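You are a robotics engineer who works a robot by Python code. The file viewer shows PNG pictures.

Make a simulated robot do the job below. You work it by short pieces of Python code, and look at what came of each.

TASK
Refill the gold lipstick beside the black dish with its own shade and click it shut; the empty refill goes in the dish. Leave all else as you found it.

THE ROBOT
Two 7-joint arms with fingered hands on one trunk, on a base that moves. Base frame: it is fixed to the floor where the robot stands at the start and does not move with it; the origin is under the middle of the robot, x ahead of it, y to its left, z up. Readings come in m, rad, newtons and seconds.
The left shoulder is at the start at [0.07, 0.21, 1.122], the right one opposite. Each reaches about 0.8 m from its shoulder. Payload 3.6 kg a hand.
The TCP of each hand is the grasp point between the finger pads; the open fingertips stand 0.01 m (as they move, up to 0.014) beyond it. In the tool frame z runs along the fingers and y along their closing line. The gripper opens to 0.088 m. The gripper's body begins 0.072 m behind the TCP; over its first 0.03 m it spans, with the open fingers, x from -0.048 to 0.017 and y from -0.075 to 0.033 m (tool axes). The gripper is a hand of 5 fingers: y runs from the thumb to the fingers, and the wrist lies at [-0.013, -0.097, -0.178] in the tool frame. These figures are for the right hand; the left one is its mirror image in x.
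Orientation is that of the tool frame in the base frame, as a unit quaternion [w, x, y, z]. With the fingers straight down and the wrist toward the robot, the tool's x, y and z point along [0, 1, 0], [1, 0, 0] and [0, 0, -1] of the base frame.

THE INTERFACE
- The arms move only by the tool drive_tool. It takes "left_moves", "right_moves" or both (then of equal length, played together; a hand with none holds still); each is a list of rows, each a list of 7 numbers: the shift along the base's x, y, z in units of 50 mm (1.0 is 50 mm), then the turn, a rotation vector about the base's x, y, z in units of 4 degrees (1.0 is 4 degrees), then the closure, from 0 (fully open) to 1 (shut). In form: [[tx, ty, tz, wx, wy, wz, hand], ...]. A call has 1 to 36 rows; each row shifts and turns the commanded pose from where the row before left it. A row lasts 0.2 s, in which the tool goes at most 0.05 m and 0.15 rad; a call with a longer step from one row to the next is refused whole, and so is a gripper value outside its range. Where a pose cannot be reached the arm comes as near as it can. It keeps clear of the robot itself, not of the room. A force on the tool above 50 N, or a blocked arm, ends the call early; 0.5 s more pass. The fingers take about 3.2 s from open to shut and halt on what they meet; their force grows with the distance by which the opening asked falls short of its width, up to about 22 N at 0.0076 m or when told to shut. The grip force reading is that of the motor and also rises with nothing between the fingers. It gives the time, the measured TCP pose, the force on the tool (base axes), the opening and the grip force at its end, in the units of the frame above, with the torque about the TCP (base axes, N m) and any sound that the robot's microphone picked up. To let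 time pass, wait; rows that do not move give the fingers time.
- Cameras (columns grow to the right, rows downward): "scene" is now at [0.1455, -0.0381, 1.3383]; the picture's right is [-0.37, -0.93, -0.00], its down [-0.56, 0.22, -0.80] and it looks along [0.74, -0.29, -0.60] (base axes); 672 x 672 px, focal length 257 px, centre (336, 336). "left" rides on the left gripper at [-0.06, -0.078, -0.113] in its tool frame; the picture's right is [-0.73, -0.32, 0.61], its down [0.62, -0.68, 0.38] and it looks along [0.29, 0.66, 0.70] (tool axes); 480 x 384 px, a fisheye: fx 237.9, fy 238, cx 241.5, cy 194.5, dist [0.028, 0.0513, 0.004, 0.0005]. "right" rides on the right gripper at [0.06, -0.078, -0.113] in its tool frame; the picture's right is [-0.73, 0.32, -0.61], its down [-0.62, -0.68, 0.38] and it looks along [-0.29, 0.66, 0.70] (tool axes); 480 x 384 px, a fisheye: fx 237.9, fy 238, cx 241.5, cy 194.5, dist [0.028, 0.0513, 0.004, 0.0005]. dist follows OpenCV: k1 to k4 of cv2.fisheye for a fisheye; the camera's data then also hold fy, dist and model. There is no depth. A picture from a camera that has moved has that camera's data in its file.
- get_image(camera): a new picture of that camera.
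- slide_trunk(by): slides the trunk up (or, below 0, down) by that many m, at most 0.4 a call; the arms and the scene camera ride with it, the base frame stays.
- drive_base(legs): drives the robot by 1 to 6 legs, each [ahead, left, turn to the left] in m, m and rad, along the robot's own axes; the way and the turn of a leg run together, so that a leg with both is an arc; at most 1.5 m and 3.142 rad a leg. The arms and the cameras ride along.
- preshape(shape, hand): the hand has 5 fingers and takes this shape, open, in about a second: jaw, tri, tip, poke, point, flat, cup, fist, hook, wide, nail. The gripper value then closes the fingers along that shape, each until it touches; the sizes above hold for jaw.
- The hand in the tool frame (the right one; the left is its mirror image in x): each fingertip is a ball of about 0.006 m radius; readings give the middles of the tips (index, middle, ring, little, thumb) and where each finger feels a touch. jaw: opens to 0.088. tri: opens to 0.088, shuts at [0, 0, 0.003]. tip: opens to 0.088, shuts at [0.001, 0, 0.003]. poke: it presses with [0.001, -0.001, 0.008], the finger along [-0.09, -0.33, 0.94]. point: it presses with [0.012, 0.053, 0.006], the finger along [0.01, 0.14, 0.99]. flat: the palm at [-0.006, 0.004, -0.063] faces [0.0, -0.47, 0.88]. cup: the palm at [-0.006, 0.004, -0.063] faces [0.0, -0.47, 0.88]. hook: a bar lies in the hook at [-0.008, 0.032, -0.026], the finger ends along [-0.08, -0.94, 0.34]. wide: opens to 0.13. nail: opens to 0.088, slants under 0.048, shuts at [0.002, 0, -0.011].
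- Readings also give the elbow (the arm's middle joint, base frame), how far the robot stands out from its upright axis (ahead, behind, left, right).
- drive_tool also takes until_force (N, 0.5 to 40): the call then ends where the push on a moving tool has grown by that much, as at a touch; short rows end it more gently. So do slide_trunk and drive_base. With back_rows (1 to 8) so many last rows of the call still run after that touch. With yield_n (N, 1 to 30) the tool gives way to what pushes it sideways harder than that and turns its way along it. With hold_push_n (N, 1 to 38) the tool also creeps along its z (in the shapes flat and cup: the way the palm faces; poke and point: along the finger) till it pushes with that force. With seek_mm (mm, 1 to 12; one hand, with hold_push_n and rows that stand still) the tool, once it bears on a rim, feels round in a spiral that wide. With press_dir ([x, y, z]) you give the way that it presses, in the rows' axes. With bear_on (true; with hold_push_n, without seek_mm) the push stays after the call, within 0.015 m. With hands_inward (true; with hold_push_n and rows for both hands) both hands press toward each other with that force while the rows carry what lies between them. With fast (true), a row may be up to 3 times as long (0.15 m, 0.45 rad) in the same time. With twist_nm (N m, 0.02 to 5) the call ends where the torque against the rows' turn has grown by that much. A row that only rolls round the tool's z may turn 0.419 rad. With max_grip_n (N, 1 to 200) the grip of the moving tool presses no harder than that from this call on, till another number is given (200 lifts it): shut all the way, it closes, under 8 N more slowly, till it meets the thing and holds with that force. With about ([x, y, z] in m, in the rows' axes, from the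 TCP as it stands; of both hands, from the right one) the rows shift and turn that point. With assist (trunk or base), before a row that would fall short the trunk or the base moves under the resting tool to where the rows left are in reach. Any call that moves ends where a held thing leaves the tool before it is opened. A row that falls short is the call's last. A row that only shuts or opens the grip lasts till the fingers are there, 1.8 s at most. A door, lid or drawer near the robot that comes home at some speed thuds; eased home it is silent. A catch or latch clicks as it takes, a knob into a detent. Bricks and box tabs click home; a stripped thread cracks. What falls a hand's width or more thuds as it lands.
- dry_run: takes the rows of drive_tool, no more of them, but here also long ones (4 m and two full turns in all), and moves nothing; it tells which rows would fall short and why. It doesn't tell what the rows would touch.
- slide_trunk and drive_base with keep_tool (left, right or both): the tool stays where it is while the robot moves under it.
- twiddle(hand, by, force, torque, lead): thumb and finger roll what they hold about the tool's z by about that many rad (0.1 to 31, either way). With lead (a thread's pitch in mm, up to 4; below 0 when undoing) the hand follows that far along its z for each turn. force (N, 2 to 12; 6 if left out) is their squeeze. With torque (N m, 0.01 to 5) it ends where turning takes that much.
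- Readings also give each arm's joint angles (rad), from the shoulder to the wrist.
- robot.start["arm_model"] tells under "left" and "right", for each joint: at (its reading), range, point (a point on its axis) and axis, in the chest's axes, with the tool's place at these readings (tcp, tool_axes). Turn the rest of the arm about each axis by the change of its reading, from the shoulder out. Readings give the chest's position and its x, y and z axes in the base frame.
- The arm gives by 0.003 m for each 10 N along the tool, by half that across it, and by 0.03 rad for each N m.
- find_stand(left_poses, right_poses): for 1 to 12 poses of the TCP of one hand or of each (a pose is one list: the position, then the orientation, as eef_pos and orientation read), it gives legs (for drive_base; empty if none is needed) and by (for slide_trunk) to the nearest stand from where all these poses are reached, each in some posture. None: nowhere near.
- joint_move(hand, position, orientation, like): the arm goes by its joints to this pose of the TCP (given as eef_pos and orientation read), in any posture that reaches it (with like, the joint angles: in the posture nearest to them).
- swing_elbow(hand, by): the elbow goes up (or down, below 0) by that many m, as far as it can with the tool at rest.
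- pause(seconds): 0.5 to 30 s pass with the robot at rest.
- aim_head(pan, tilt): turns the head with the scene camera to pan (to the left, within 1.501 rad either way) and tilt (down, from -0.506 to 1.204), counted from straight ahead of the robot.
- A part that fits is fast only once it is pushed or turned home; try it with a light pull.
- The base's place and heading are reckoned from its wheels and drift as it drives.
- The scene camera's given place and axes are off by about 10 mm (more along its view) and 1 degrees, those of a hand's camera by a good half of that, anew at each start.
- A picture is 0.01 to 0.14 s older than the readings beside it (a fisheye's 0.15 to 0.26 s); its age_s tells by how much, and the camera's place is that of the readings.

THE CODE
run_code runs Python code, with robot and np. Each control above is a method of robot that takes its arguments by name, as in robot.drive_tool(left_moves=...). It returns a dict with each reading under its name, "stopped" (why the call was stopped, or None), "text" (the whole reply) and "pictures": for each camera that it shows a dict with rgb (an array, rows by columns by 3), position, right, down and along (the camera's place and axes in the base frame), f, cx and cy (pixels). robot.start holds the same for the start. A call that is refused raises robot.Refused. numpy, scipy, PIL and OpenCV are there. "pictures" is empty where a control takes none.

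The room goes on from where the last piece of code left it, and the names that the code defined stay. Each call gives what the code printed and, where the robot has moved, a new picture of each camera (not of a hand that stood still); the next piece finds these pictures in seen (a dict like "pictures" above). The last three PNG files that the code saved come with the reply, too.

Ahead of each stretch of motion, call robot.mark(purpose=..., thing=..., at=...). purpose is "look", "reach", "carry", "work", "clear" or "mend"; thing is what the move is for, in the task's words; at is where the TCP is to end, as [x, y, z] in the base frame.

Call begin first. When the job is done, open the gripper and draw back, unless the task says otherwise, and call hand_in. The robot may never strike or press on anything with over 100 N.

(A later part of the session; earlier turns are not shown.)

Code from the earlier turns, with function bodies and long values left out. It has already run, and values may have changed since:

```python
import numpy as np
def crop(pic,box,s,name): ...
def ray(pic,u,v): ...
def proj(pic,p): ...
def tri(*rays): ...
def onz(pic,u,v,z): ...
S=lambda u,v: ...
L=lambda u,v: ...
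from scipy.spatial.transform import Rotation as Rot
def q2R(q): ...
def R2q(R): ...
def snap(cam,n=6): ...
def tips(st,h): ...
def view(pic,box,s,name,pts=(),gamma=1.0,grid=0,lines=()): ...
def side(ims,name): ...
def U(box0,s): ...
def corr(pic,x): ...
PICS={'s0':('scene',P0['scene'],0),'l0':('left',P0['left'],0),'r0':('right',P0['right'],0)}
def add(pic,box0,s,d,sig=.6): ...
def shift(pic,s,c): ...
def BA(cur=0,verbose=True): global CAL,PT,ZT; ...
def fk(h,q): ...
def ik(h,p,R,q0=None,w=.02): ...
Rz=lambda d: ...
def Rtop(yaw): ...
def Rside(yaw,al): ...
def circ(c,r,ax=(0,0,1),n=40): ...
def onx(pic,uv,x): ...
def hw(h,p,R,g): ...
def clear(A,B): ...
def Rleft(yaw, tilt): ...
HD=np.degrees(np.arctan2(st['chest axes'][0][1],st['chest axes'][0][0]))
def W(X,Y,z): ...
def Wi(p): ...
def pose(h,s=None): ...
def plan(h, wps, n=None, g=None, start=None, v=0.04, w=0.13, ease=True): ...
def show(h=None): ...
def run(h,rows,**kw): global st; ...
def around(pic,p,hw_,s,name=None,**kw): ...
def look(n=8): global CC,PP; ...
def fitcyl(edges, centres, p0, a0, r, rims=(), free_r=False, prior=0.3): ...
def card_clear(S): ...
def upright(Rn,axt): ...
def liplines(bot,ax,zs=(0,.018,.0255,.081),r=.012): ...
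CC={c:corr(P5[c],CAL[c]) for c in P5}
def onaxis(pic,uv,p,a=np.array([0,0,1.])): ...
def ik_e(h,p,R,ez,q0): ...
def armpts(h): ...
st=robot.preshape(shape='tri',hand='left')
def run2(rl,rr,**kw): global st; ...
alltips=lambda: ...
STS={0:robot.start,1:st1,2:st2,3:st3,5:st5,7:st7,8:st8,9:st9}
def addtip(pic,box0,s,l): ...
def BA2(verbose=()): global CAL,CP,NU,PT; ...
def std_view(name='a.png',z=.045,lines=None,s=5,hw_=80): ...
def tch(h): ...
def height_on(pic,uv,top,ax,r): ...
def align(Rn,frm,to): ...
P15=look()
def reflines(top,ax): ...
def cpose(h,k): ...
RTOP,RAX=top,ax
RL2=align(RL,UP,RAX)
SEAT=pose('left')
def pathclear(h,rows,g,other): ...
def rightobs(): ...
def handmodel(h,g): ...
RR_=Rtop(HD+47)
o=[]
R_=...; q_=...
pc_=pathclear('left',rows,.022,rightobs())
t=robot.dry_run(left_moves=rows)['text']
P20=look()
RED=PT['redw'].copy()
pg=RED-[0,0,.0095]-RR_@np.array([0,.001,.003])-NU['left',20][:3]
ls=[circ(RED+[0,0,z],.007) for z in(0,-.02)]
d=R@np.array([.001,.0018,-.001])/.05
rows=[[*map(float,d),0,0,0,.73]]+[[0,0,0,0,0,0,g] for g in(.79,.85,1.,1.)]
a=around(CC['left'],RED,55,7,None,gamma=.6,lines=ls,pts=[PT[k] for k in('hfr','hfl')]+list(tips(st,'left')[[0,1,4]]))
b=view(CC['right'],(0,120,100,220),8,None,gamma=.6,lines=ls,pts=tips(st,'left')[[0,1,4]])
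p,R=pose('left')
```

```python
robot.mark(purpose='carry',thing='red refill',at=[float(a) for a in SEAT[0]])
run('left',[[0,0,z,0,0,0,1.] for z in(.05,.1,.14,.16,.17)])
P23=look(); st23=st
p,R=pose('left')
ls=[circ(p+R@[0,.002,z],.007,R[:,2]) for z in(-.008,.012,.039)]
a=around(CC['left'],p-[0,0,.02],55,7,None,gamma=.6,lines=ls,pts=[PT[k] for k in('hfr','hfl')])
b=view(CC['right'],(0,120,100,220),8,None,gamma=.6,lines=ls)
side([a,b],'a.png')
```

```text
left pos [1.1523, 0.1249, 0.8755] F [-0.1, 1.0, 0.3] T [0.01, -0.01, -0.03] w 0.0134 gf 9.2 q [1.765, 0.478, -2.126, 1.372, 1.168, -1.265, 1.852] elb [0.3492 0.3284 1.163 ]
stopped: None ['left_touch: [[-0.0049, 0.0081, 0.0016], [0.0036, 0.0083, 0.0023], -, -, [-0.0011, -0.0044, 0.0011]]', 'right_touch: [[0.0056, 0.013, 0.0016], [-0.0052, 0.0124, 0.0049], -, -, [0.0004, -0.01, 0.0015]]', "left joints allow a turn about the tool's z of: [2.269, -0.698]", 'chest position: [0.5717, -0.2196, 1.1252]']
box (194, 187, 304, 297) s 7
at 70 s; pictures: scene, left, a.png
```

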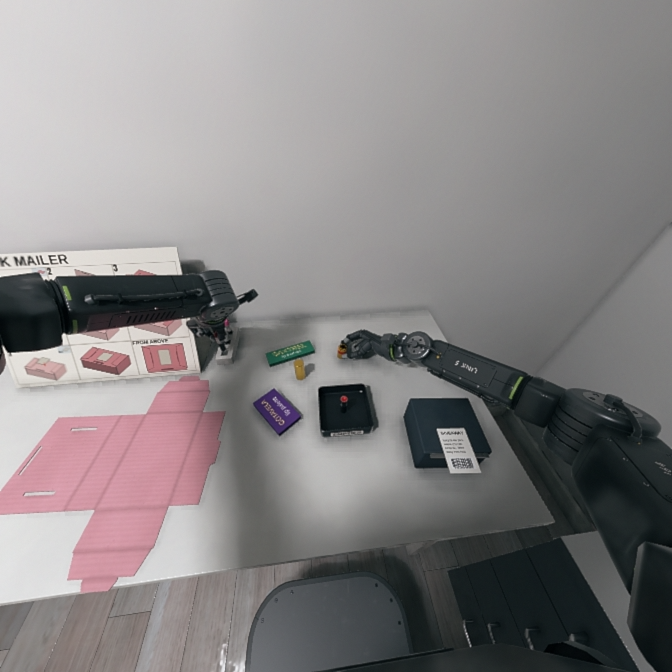

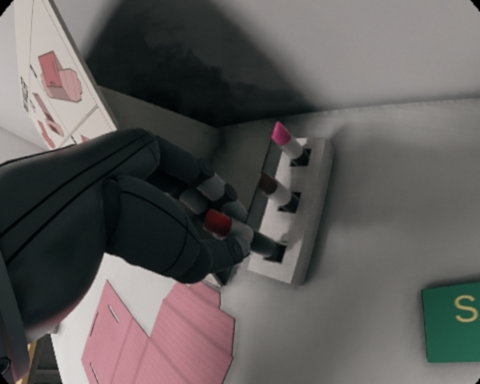

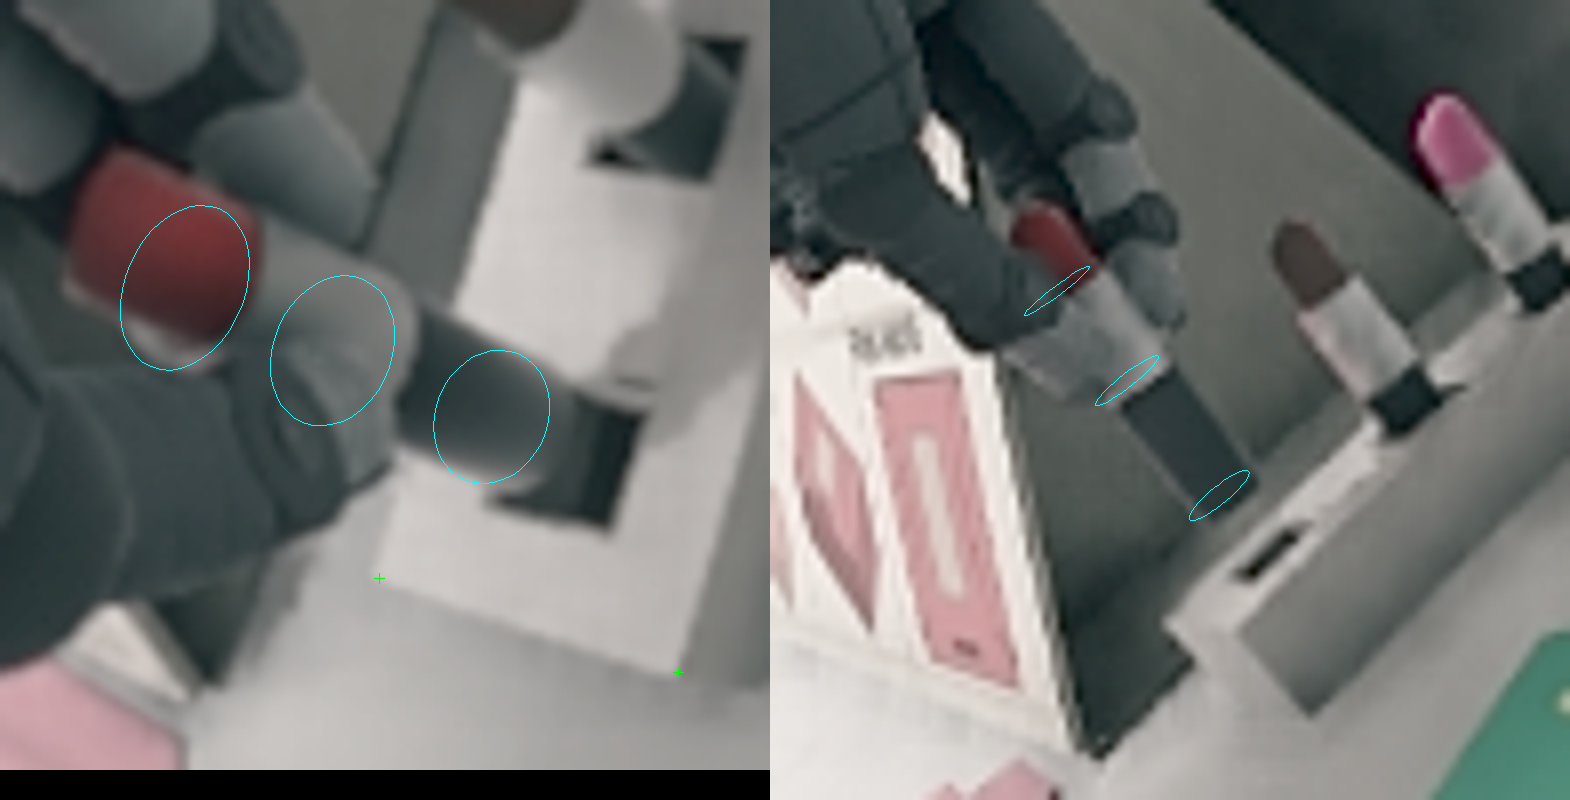

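```python
ph_=SEAT[0]+RAX*.030
rows=plan('left',[(W(.63,.185,.898),Rtop(HD+38)),(ph_+RAX*.02+[0,.015,0],RL2),(ph_,RL2)],v=.03,w=.14)
q_,R_=pose('left'); o=[]
for row in rows:
    q_=q_+np.array(row[:3])*.05; R_=Rot.from_rotvec(np.radians(row[3:6])*4).as_matrix()@R_; o.append((round(card_clear(hw('left',q_,R_,.012))*1e3),float(round(q_[2],3))))
pc_=pathclear('left',rows,.012,rightobs()); print(o,pc_)
t=robot.dry_run(left_moves=rows)['text']; assert t.startswith('every row') and min(pc_)>8 and min(o)[0]>5,t
run('left',rows); print(ph_)
P24=look(12); st24=st
view(CC['right'],(170,130,280,270),8,'a.png',gamma=.6)
view(CC['left'],(195,195,315,285),10,'b.png',gamma=.6)
view(CC['scene'],(325,320,365,365),20,'c.png',gamma=.6)
```

```text
[(21, 0.882), (41, 0.895), (68, 0.899), (95, 0.9), (117, 0.901), (141, 0.902), (167, 0.903), (194, 0.903), (221, 0.904), (248, 0.904), (264, 0.904), (272, 0.905), (279, 0.905), (285, 0.895), (288, 0.885)] [236, 233, 212, 191, 172, 154, 138, 125, 108, 90, 76, 65, 53, 38, 27]
left pos [1.192, -0.1835, 0.8818] F [0.1, 0.3, -0.1] T [-0.02, 0.01, -0.02] w 0.0129 gf 13.6 q [1.627, 0.054, -1.876, 1.1, 1.504, -0.766, 0.328] elb [0.3767 0.1986 1.1304]
stopped: None ['left_touch: [[-0.0051, 0.0075, 0.0014], [0.005, 0.0089, 0.0032], -, -, [-0.0005, -0.0046, 0.0005]]', 'right_touch: [[0.0069, 0.0116, 0.0029], [-0.0049, 0.0123, 0.0063], -, -, [0.0007, -0.0115, 0.0028]]', "left joints allow a turn about the tool's z of: [0.698, -1.396]", 'chest position: [0.5733, -0.2205, 1.1224]']
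[ 1.1909 -0.1824  0.8847]
at 74 s; pictures: scene, left, a.png, b.png, c.png
```

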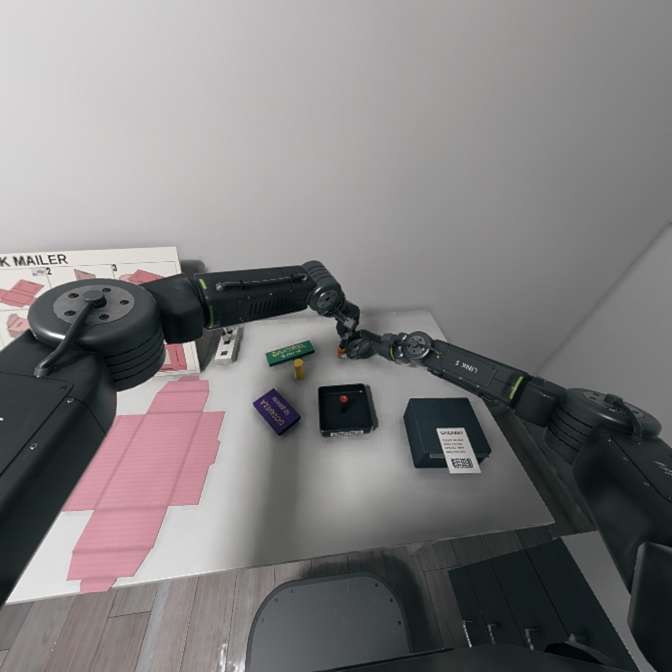

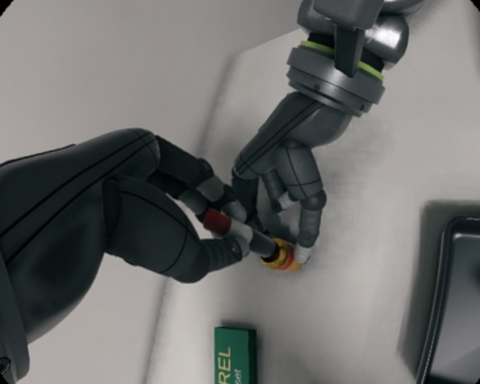

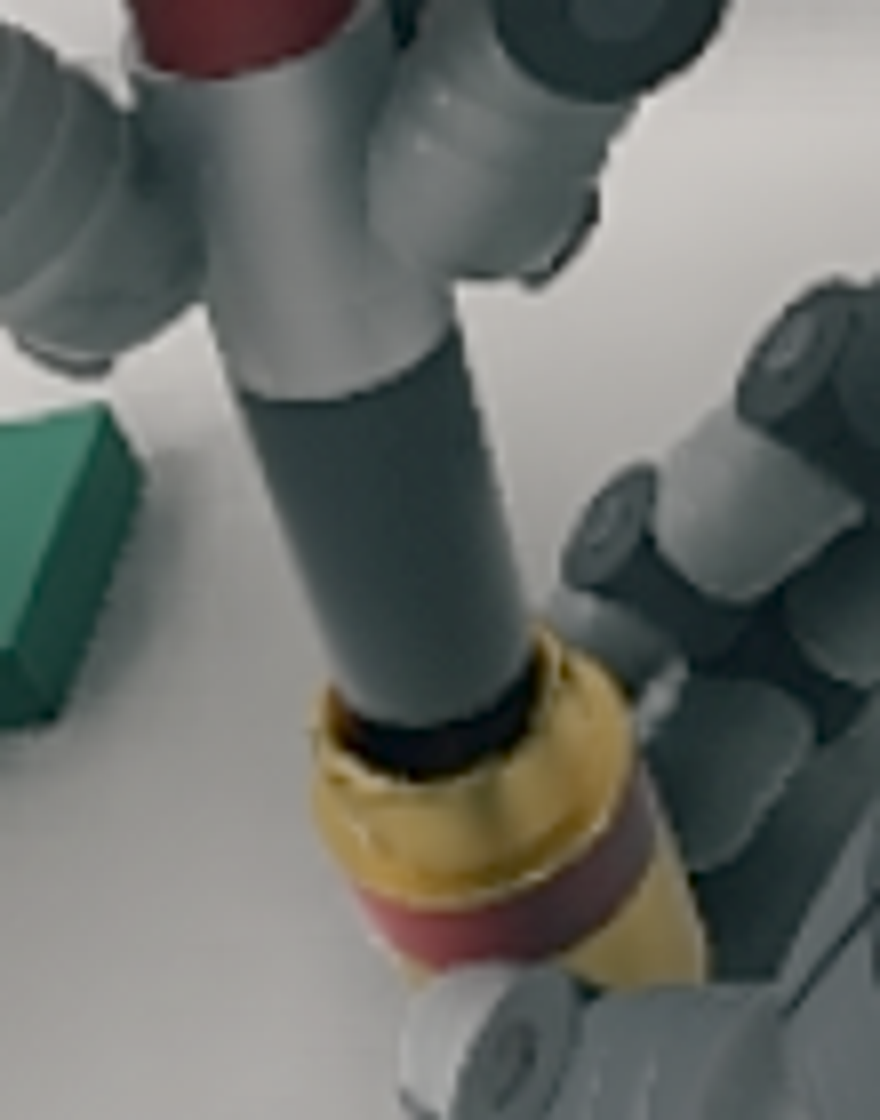

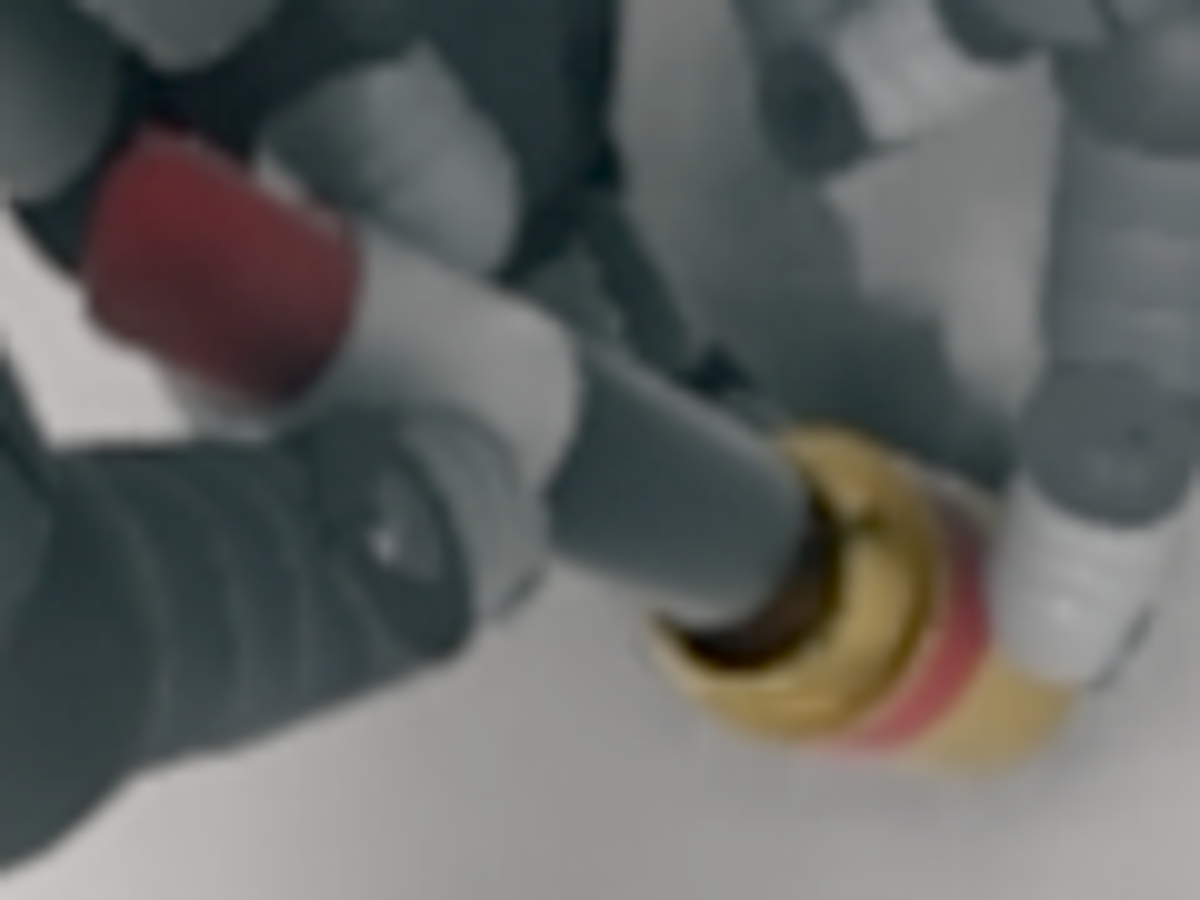

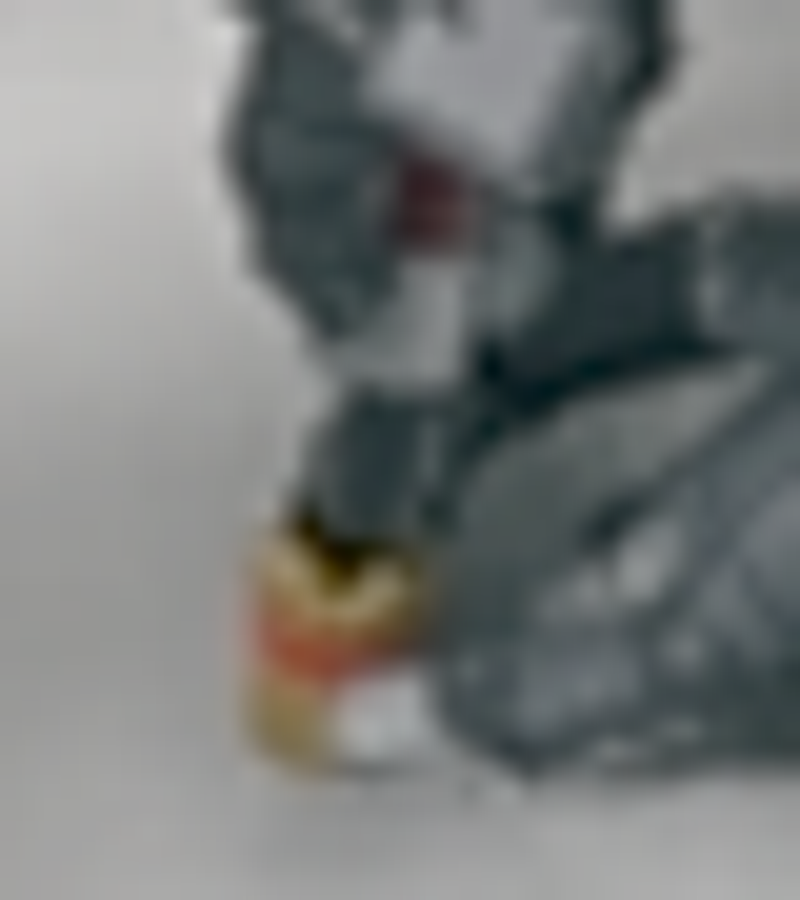

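```python
R_,L_=CC['right'],CC['left']; fr=U((170,130),8); fl=U((195,195),10); f18=U((178,173),10)
bot,rax,rr=fitcyl([(R_,fr(212,320)),(R_,fr(262,465)),(R_,fr(325,650)),(R_,fr(455,315)),(R_,fr(490,460)),(R_,fr(523,600)),(R_,fr(125,70)),(R_,fr(388,20)),(L_,fl(400,240)),(L_,fl(530,302)),(L_,fl(690,392)),(L_,fl(570,560)),(L_,fl(640,592))],[],RTOP-RAX*.018,RAX,.007,
   rims=[(R_,fr(*uv),0,None) for uv in[(350,705),(385,724),(430,727),(480,708),(520,675)]]+[(L_,fl(*uv),0,None) for uv in[(700,627),(745,615),(785,575),(807,520)]],free_r=True)
mo,cax,cr=fitcyl([(R_,fr(405,975),.012),(R_,fr(700,930),.012),(R_,fr(650,790),.012),(R_,fr(342,865),.012),(L_,fl(930,778),.012),(L_,fl(830,752),.012),(L_,fl(900,455),.012)],[],RTOP-RAX*.022,RAX,.0078,
   rims=[(R_,fr(*uv),0,None) for uv in[(338,740),(375,770),(425,781),(480,762),(525,722),(543,675)]]+[(R_,f18(*uv),0,None) for uv in[(355,440),(400,365),(470,325),(590,340)]]+[(L_,fl(*uv),0,None) for uv in[(690,652),(740,670),(795,648),(832,595),(838,535)]],free_r=True,prior=.01)
d=bot-mo; print('gap',d@cax,'lateral',d-(d@cax)*cax,'angle',np.degrees(np.cross(rax,cax)))
ls=[circ(bot,rr,rax),circ(mo,cr,cax),circ(mo-cax*.011,.012,cax)]
side([view(R_,(190,180,270,270),9,None,gamma=.6,lines=ls),view(L_,(235,210,315,285),10,None,gamma=.6,lines=ls)],'a.png')
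```

```text
p [ 1.1918 -0.1823  0.8462] axis [ 0.0483 -0.1265  0.9908] tilt 7.8 r 0.0067 sd [0.0002 0.0003 0.0004 0.0107 0.0116 0.0001] 
 res [-0.2 -0.4 -0.3 -0.1  0.  -0.   0.3  0.1 -0.5  0.4  0.7 -0.4 -0.4  0.3
  0.3  0.3  0.5  0.2 -0.9 -0.7 -0.5 -0.8]
p [ 1.1929 -0.18    0.8407] axis [-0.0139 -0.0732  0.9972] tilt 4.3 r 0.0078 sd [0.0002 0.0002 0.0003 0.0066 0.0073 0.0001] 
 res [-0.7 -0.3 -0.9 -0.4 -0.2 -0.3  0.1 -0.2  0.2 -0.2  0.3  0.8  1.   1.5
  0.3 -0.6 -1.4  0.5 -0.4 -0.8 -0.9 -0.7]
gap 0.005735059538583044 lateral [-0.001  -0.0019 -0.0002] angle [-3.0718 -3.5445 -0.3031]
at 74 s; pictures: a.png
```

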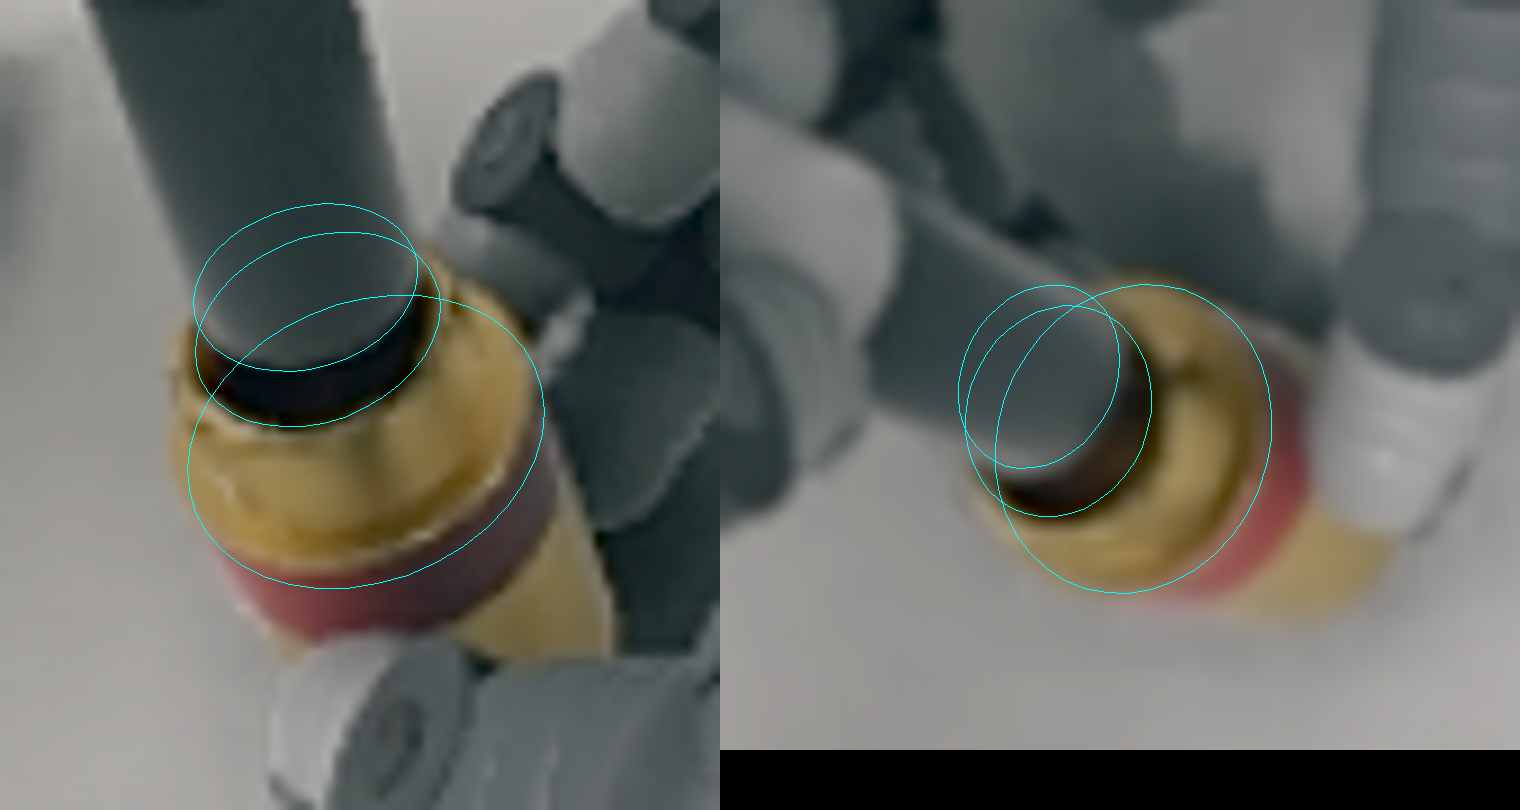

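```python
p,R=pose('left')
CAX=(cax+RAX)/2; CAX/=np.linalg.norm(CAX)
Rc_=Rot.from_rotvec(np.cross(rax,CAX)*.85).as_matrix()
b0=p+R@np.array([0,0,.039])
b1=b0+np.array([.0008,.0015,0])-CAX*.002
rows=plan('left',[(b1+Rc_@(p-b0),Rc_@R)],n=3,ease=False)
run('left',rows); print(b1+Rc_@(p-b0))
P25=look(12); st25=st
view(CC['right'],(170,130,280,270),8,'a.png',gamma=.6)
view(CC['left'],(195,195,315,285),10,'b.png',gamma=.6)
```

```text
left pos [1.189, -0.1803, 0.8824] F [-0.2, -0.1, -0.3] T [0.04, -0.01, 0.02] w 0.0128 gf 12.8 q [1.642, 0.108, -1.909, 1.19, 1.456, -0.674, 0.401] elb [0.3759 0.2195 1.1344]
stopped: None ['left_touch: [[-0.0047, 0.0089, 0.0024], [0.005, 0.0077, 0.0034], -, -, [-0.0016, -0.0039, 0.0009]]', 'right_touch: [[0.0063, 0.0123, 0.0032], [-0.0048, 0.0121, 0.0064], -, -, [0.0016, -0.0098, 0.0023]]', "left joints allow a turn about the tool's z of: [0.873, -1.571]", 'chest position: [0.5733, -0.2196, 1.1236]']
[ 1.1909 -0.1802  0.8799]
at 75 s; pictures: scene, left, a.png, b.png
```

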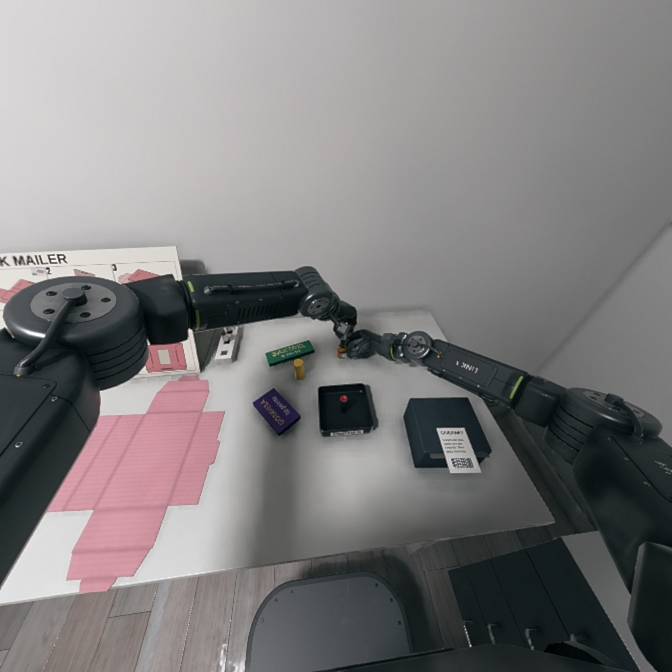

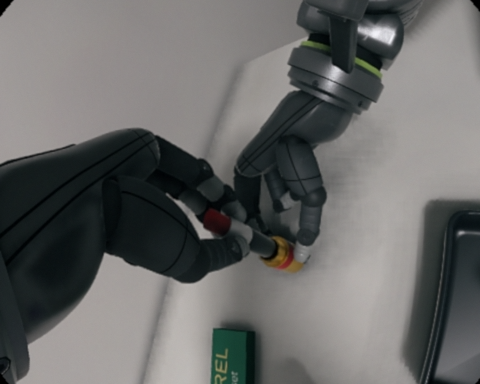

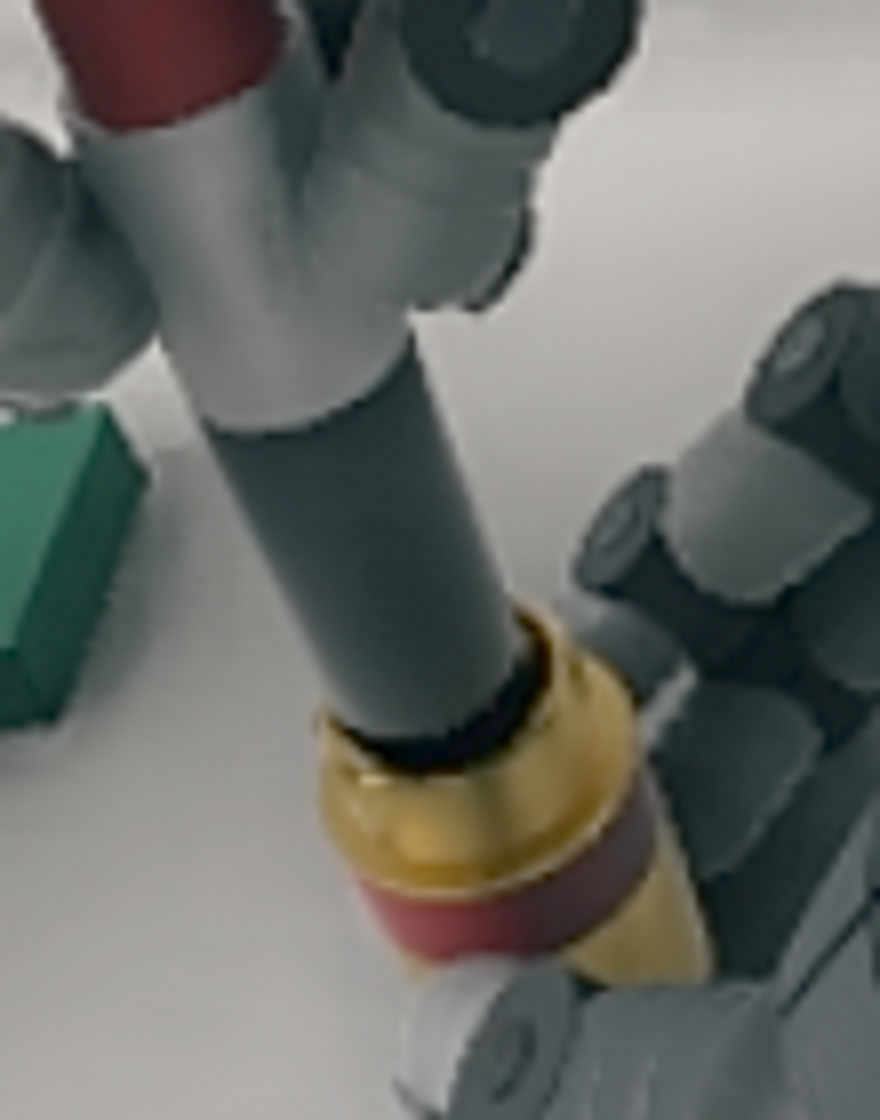

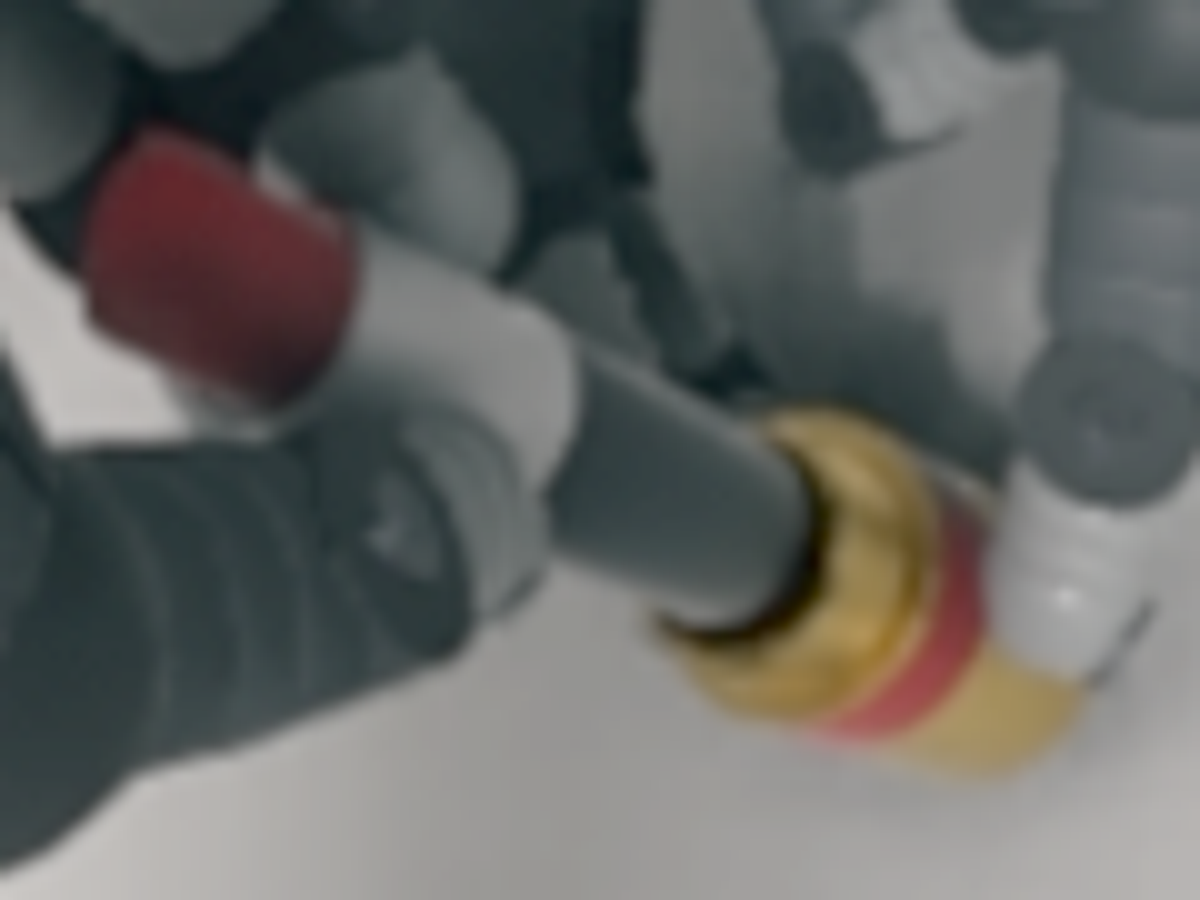

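```python
R_,L_=CC['right'],CC['left']
bot,rax,rr=fitcyl([(R_,fr(165,358)),(R_,fr(245,520)),(R_,fr(318,672)),(R_,fr(415,338)),(R_,fr(462,470)),(R_,fr(505,585)),(R_,fr(63,125)),(R_,fr(318,50)),(L_,fl(400,240)),(L_,fl(530,302)),(L_,fl(690,392)),(L_,fl(570,560)),(L_,fl(640,592))],[],RTOP-RAX*.018,RAX,.007,
   rims=[(R_,fr(*uv),0,None) for uv in[(350,723),(390,739),(440,735),(485,706),(515,665)]]+[(L_,fl(*uv),0,None) for uv in[(700,627),(745,620),(787,578),(809,520)]],free_r=True)
mo,cax,cr=fitcyl([(R_,fr(408,975),.012),(R_,fr(703,930),.012),(R_,fr(654,790),.012),(R_,fr(347,865),.012),(L_,fl(940,775),.012),(L_,fl(815,735),.012),(L_,fl(920,450),.012)],[],RTOP-RAX*.022,RAX,.0078,
   rims=[(R_,fr(*uv),0,None) for uv in[(340,730),(380,768),(430,777),(485,760),(532,715),(551,665),(530,620)]]+[(L_,fl(*uv),0,None) for uv in[(685,635),(730,648),(785,622),(820,570),(828,510),(795,455)]],free_r=True,prior=.01)
d=bot-mo; lat=d-(d@cax)*cax; print('gap',d@cax,'lateral',lat,'angle',np.degrees(np.cross(rax,cax)))
```

```text
p [ 1.1927 -0.1794  0.843 ] axis [-0.0055 -0.0845  0.9964] tilt 4.9 r 0.0069 sd [0.0002 0.0002 0.0003 0.0109 0.0104 0.0001] 
 res [ 0.3 -0.3 -0.6  0.   0.2  0.5  0.2  0.2 -0.6  0.4  0.7 -0.8 -0.7  1.
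  0.9  0.6  0.9  0.5 -0.8 -1.5 -1.5 -1.6]
p [ 1.1937 -0.1789  0.8396] axis [-0.0106 -0.0566  0.9983] tilt 3.3 r 0.008 sd [0.0002 0.0002 0.0003 0.0063 0.0074 0.0001] 
 res [-0.4 -0.3 -0.4 -0.5 -0.7 -0.6  0.3  0.5  0.8  0.3  0.3  0.7  0.2 -0.4
  0.2 -0.8 -1.1 -1.  -0.8  0.3]
gap 0.003496561772646554 lateral [-0.0009 -0.0002 -0.    ] angle [-1.5985 -0.294  -0.0337]
at 75 s; pictures: none, as the robot has not moved
```

```python
CAX=np.array([-.008,-.07,1.]); CAX/=np.linalg.norm(CAX)
robot.mark(purpose='work',thing='red refill into the gold lipstick',at=[float(a) for a in pose('left')[0]-CAX*.028])
row=lambda d,g=1.:[*map(float,np.array(d)/.05),0,0,0,g]
rows=[row(-lat-CAX*.001)]+[row(-CAX*.0015)]*5+[row(-CAX*.003)]*4+[row(-CAX*.0015)]*9
run('left',rows,until_force=3.5)
P26=look(12); st26=st; show('right')
side([view(CC['right'],(170,140,280,280),7,None,gamma=.6),view(CC['left'],(195,195,315,285),8,None,gamma=.6)],'a.png')
```

```text
left pos [1.1908, -0.1756, 0.8516] F [1.1, -0.3, 2.7] T [0.0, -0.04, -0.01] w 0.0112 gf 13.5 q [1.585, 0.106, -1.923, 1.168, 1.396, -0.634, 0.419] elb [0.3749 0.216  1.1191]
stopped: stopped in row 19 (left hand): the force on the tool changed by as much as was asked; the commanded pose now lies on the row's line, as far along as the tool got ['left_touch: [[-0.0053, 0.008, 0.002], [0.0033, 0.0075, 0.004], -, -, [0.0002, -0.0038, 0.0021]]', 'right_touch: [[0.0054, 0.0129, 0.0033], [-0.005, 0.0118, 0.0048], -, -, [0.0008, -0.0096, 0.0035]]', "left joints allow a turn about the tool's z of: [0.873, -1.571]", 'chest position: [0.573, -0.2196, 1.1235]', "stopped in row 19 (left hand): the force on the tool changed by as much as was asked; the commanded pose now lies on the row's line, as far along as the tool got"]
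right pos [1.1935, -0.1833, 0.8167] F [-1.1, 0.2, -0.1] T [-0.04, 0.0, -0.01] w 0.0199 gf 12.0 q [0.972, 0.707, -1.312, 1.325, -1.121, 0.332, -2.896] elb [ 0.28   -0.3897  0.9873]
stopped: stopped in row 19 (left hand): the force on the tool changed by as much as was asked; the commanded pose now lies on the row's line, as far along as the tool got ['left_touch: [[-0.0053, 0.008, 0.002], [0.0033, 0.0075, 0.004], -, -, [0.0002, -0.0038, 0.0021]]', 'right_touch: [[0.0054, 0.0129, 0.0033], [-0.005, 0.0118, 0.0048], -, -, [0.0008, -0.0096, 0.0035]]', "left joints allow a turn about the tool's z of: [0.873, -1.571]", 'chest position: [0.573, -0.2196, 1.1235]', "stopped in row 19 (left hand): the force on the tool changed by as much as was asked; the commanded pose now lies on the row's line, as far along as the tool got"]
at 79 s; pictures: scene, left, a.png
```

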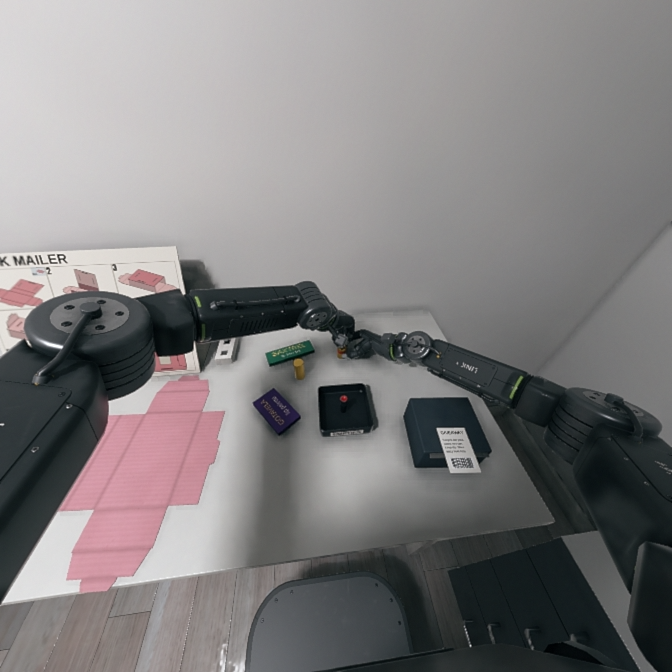

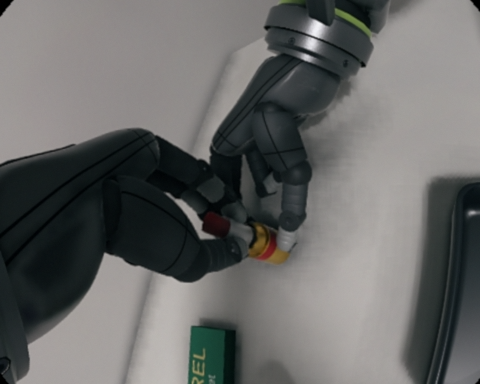

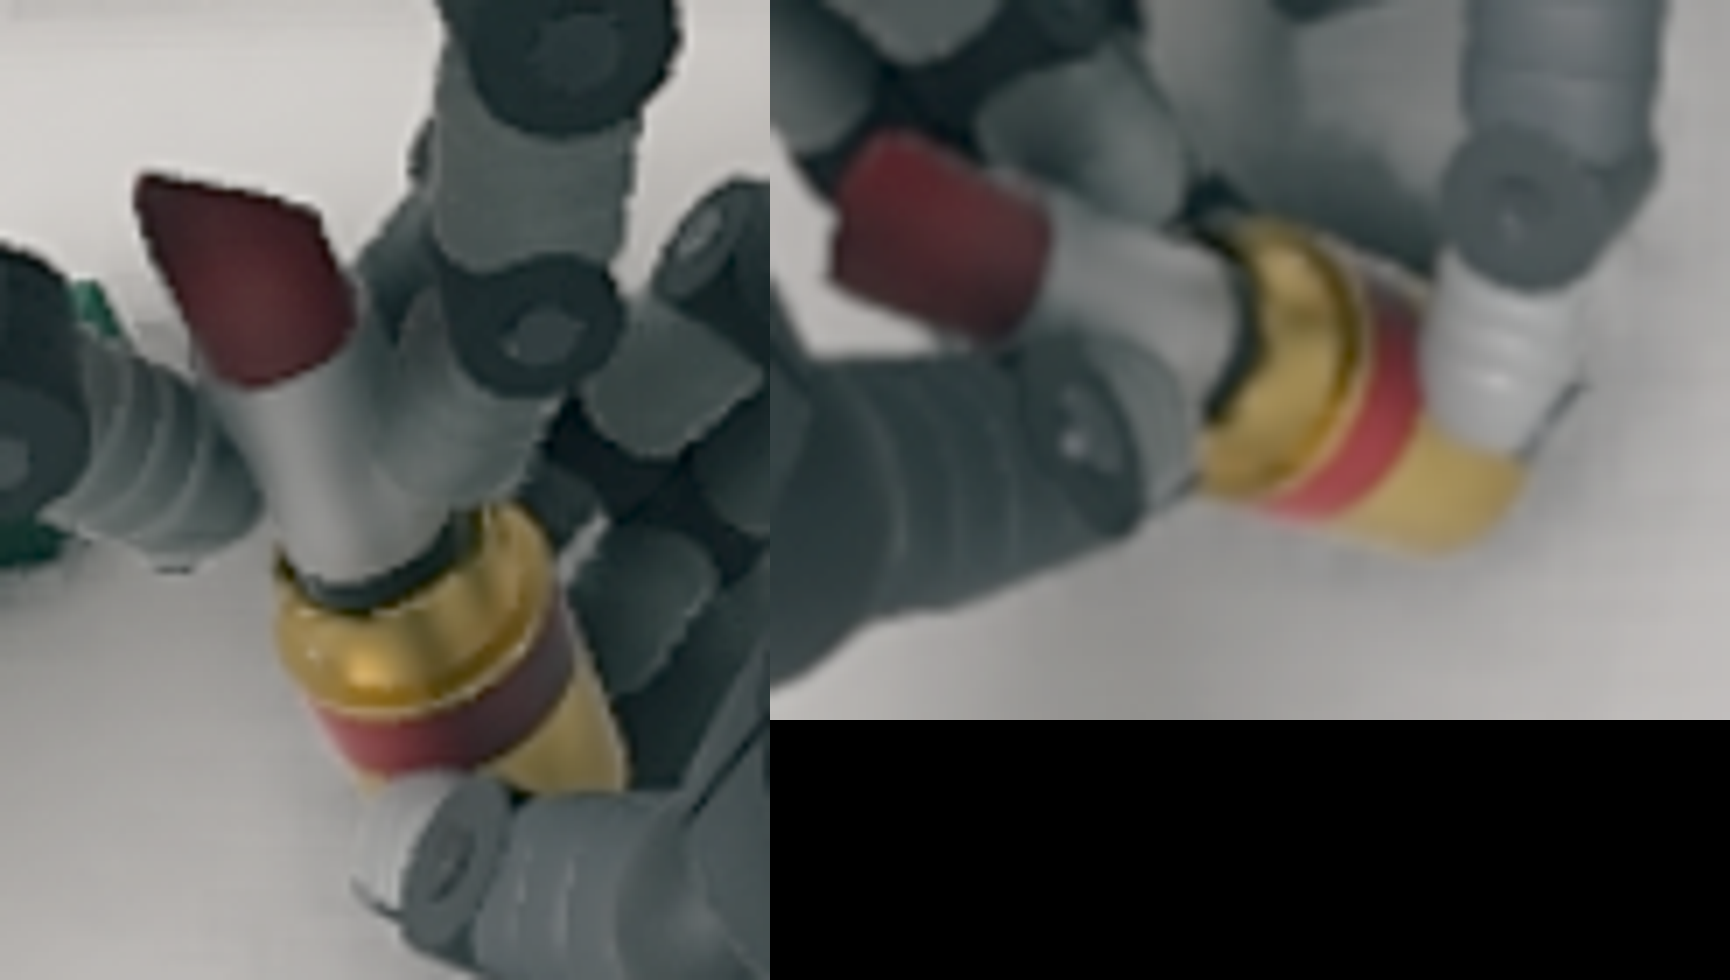

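```python
run('left',[row([0,0,-.001])]*4,until_force=4.)
P27=look(12); st27=st; show('right')
side([view(P15['right'],(195,195,265,260),9,None,gamma=.6),view(P26['right'],(195,195,265,260),9,None,gamma=.6),view(CC['right'],(195,195,265,260),9,None,gamma=.6)],'a.png')
side([view(CC['right'],(160,140,280,280),7,None,gamma=.6),view(CC['left'],(195,195,315,285),8,None,gamma=.6)],'b.png')
```

```text
left pos [1.1909, -0.177, 0.8525] F [0.0, -0.2, 0.7] T [-0.02, -0.01, -0.01] w 0.0122 gf 12.7 q [1.581, 0.103, -1.92, 1.159, 1.4, -0.635, 0.408] elb [0.3732 0.215  1.1141]
stopped: stopped in row 4 (left hand): the force on the tool changed by as much as was asked; the commanded pose now lies on the row's line, as far along as the tool got ['left_touch: [[-0.0045, 0.0086, 0.0025], [0.0053, 0.0075, 0.0029], -, -, [0.0005, -0.0042, 0.0016]]', 'right_touch: [[0.0059, 0.013, 0.0018], [-0.0048, 0.0117, 0.0044], -, -, [0.0014, -0.0096, 0.0032]]', "left joints allow a turn about the tool's z of: [0.698, -1.571]", 'chest position: [0.5731, -0.2196, 1.1235]', "stopped in row 4 (left hand): the force on the tool changed by as much as was asked; the commanded pose now lies on the row's line, as far along as the tool got"]
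right pos [1.1937, -0.1834, 0.8168] F [-0.5, -0.1, -0.4] T [0.0, 0.07, 0.01] w 0.0197 gf 12.2 q [0.972, 0.707, -1.311, 1.325, -1.121, 0.333, -2.897] elb [ 0.28   -0.3897  0.9873]
stopped: stopped in row 4 (left hand): the force on the tool changed by as much as was asked; the commanded pose now lies on the row's line, as far along as the tool got ['left_touch: [[-0.0045, 0.0086, 0.0025], [0.0053, 0.0075, 0.0029], -, -, [0.0005, -0.0042, 0.0016]]', 'right_touch: [[0.0059, 0.013, 0.0018], [-0.0048, 0.0117, 0.0044], -, -, [0.0014, -0.0096, 0.0032]]', "left joints allow a turn about the tool's z of: [0.698, -1.571]", 'chest position: [0.5731, -0.2196, 1.1235]', "stopped in row 4 (left hand): the force on the tool changed by as much as was asked; the commanded pose now lies on the row's line, as far along as the tool got"]
at 81 s; pictures: scene, a.png, b.png
```

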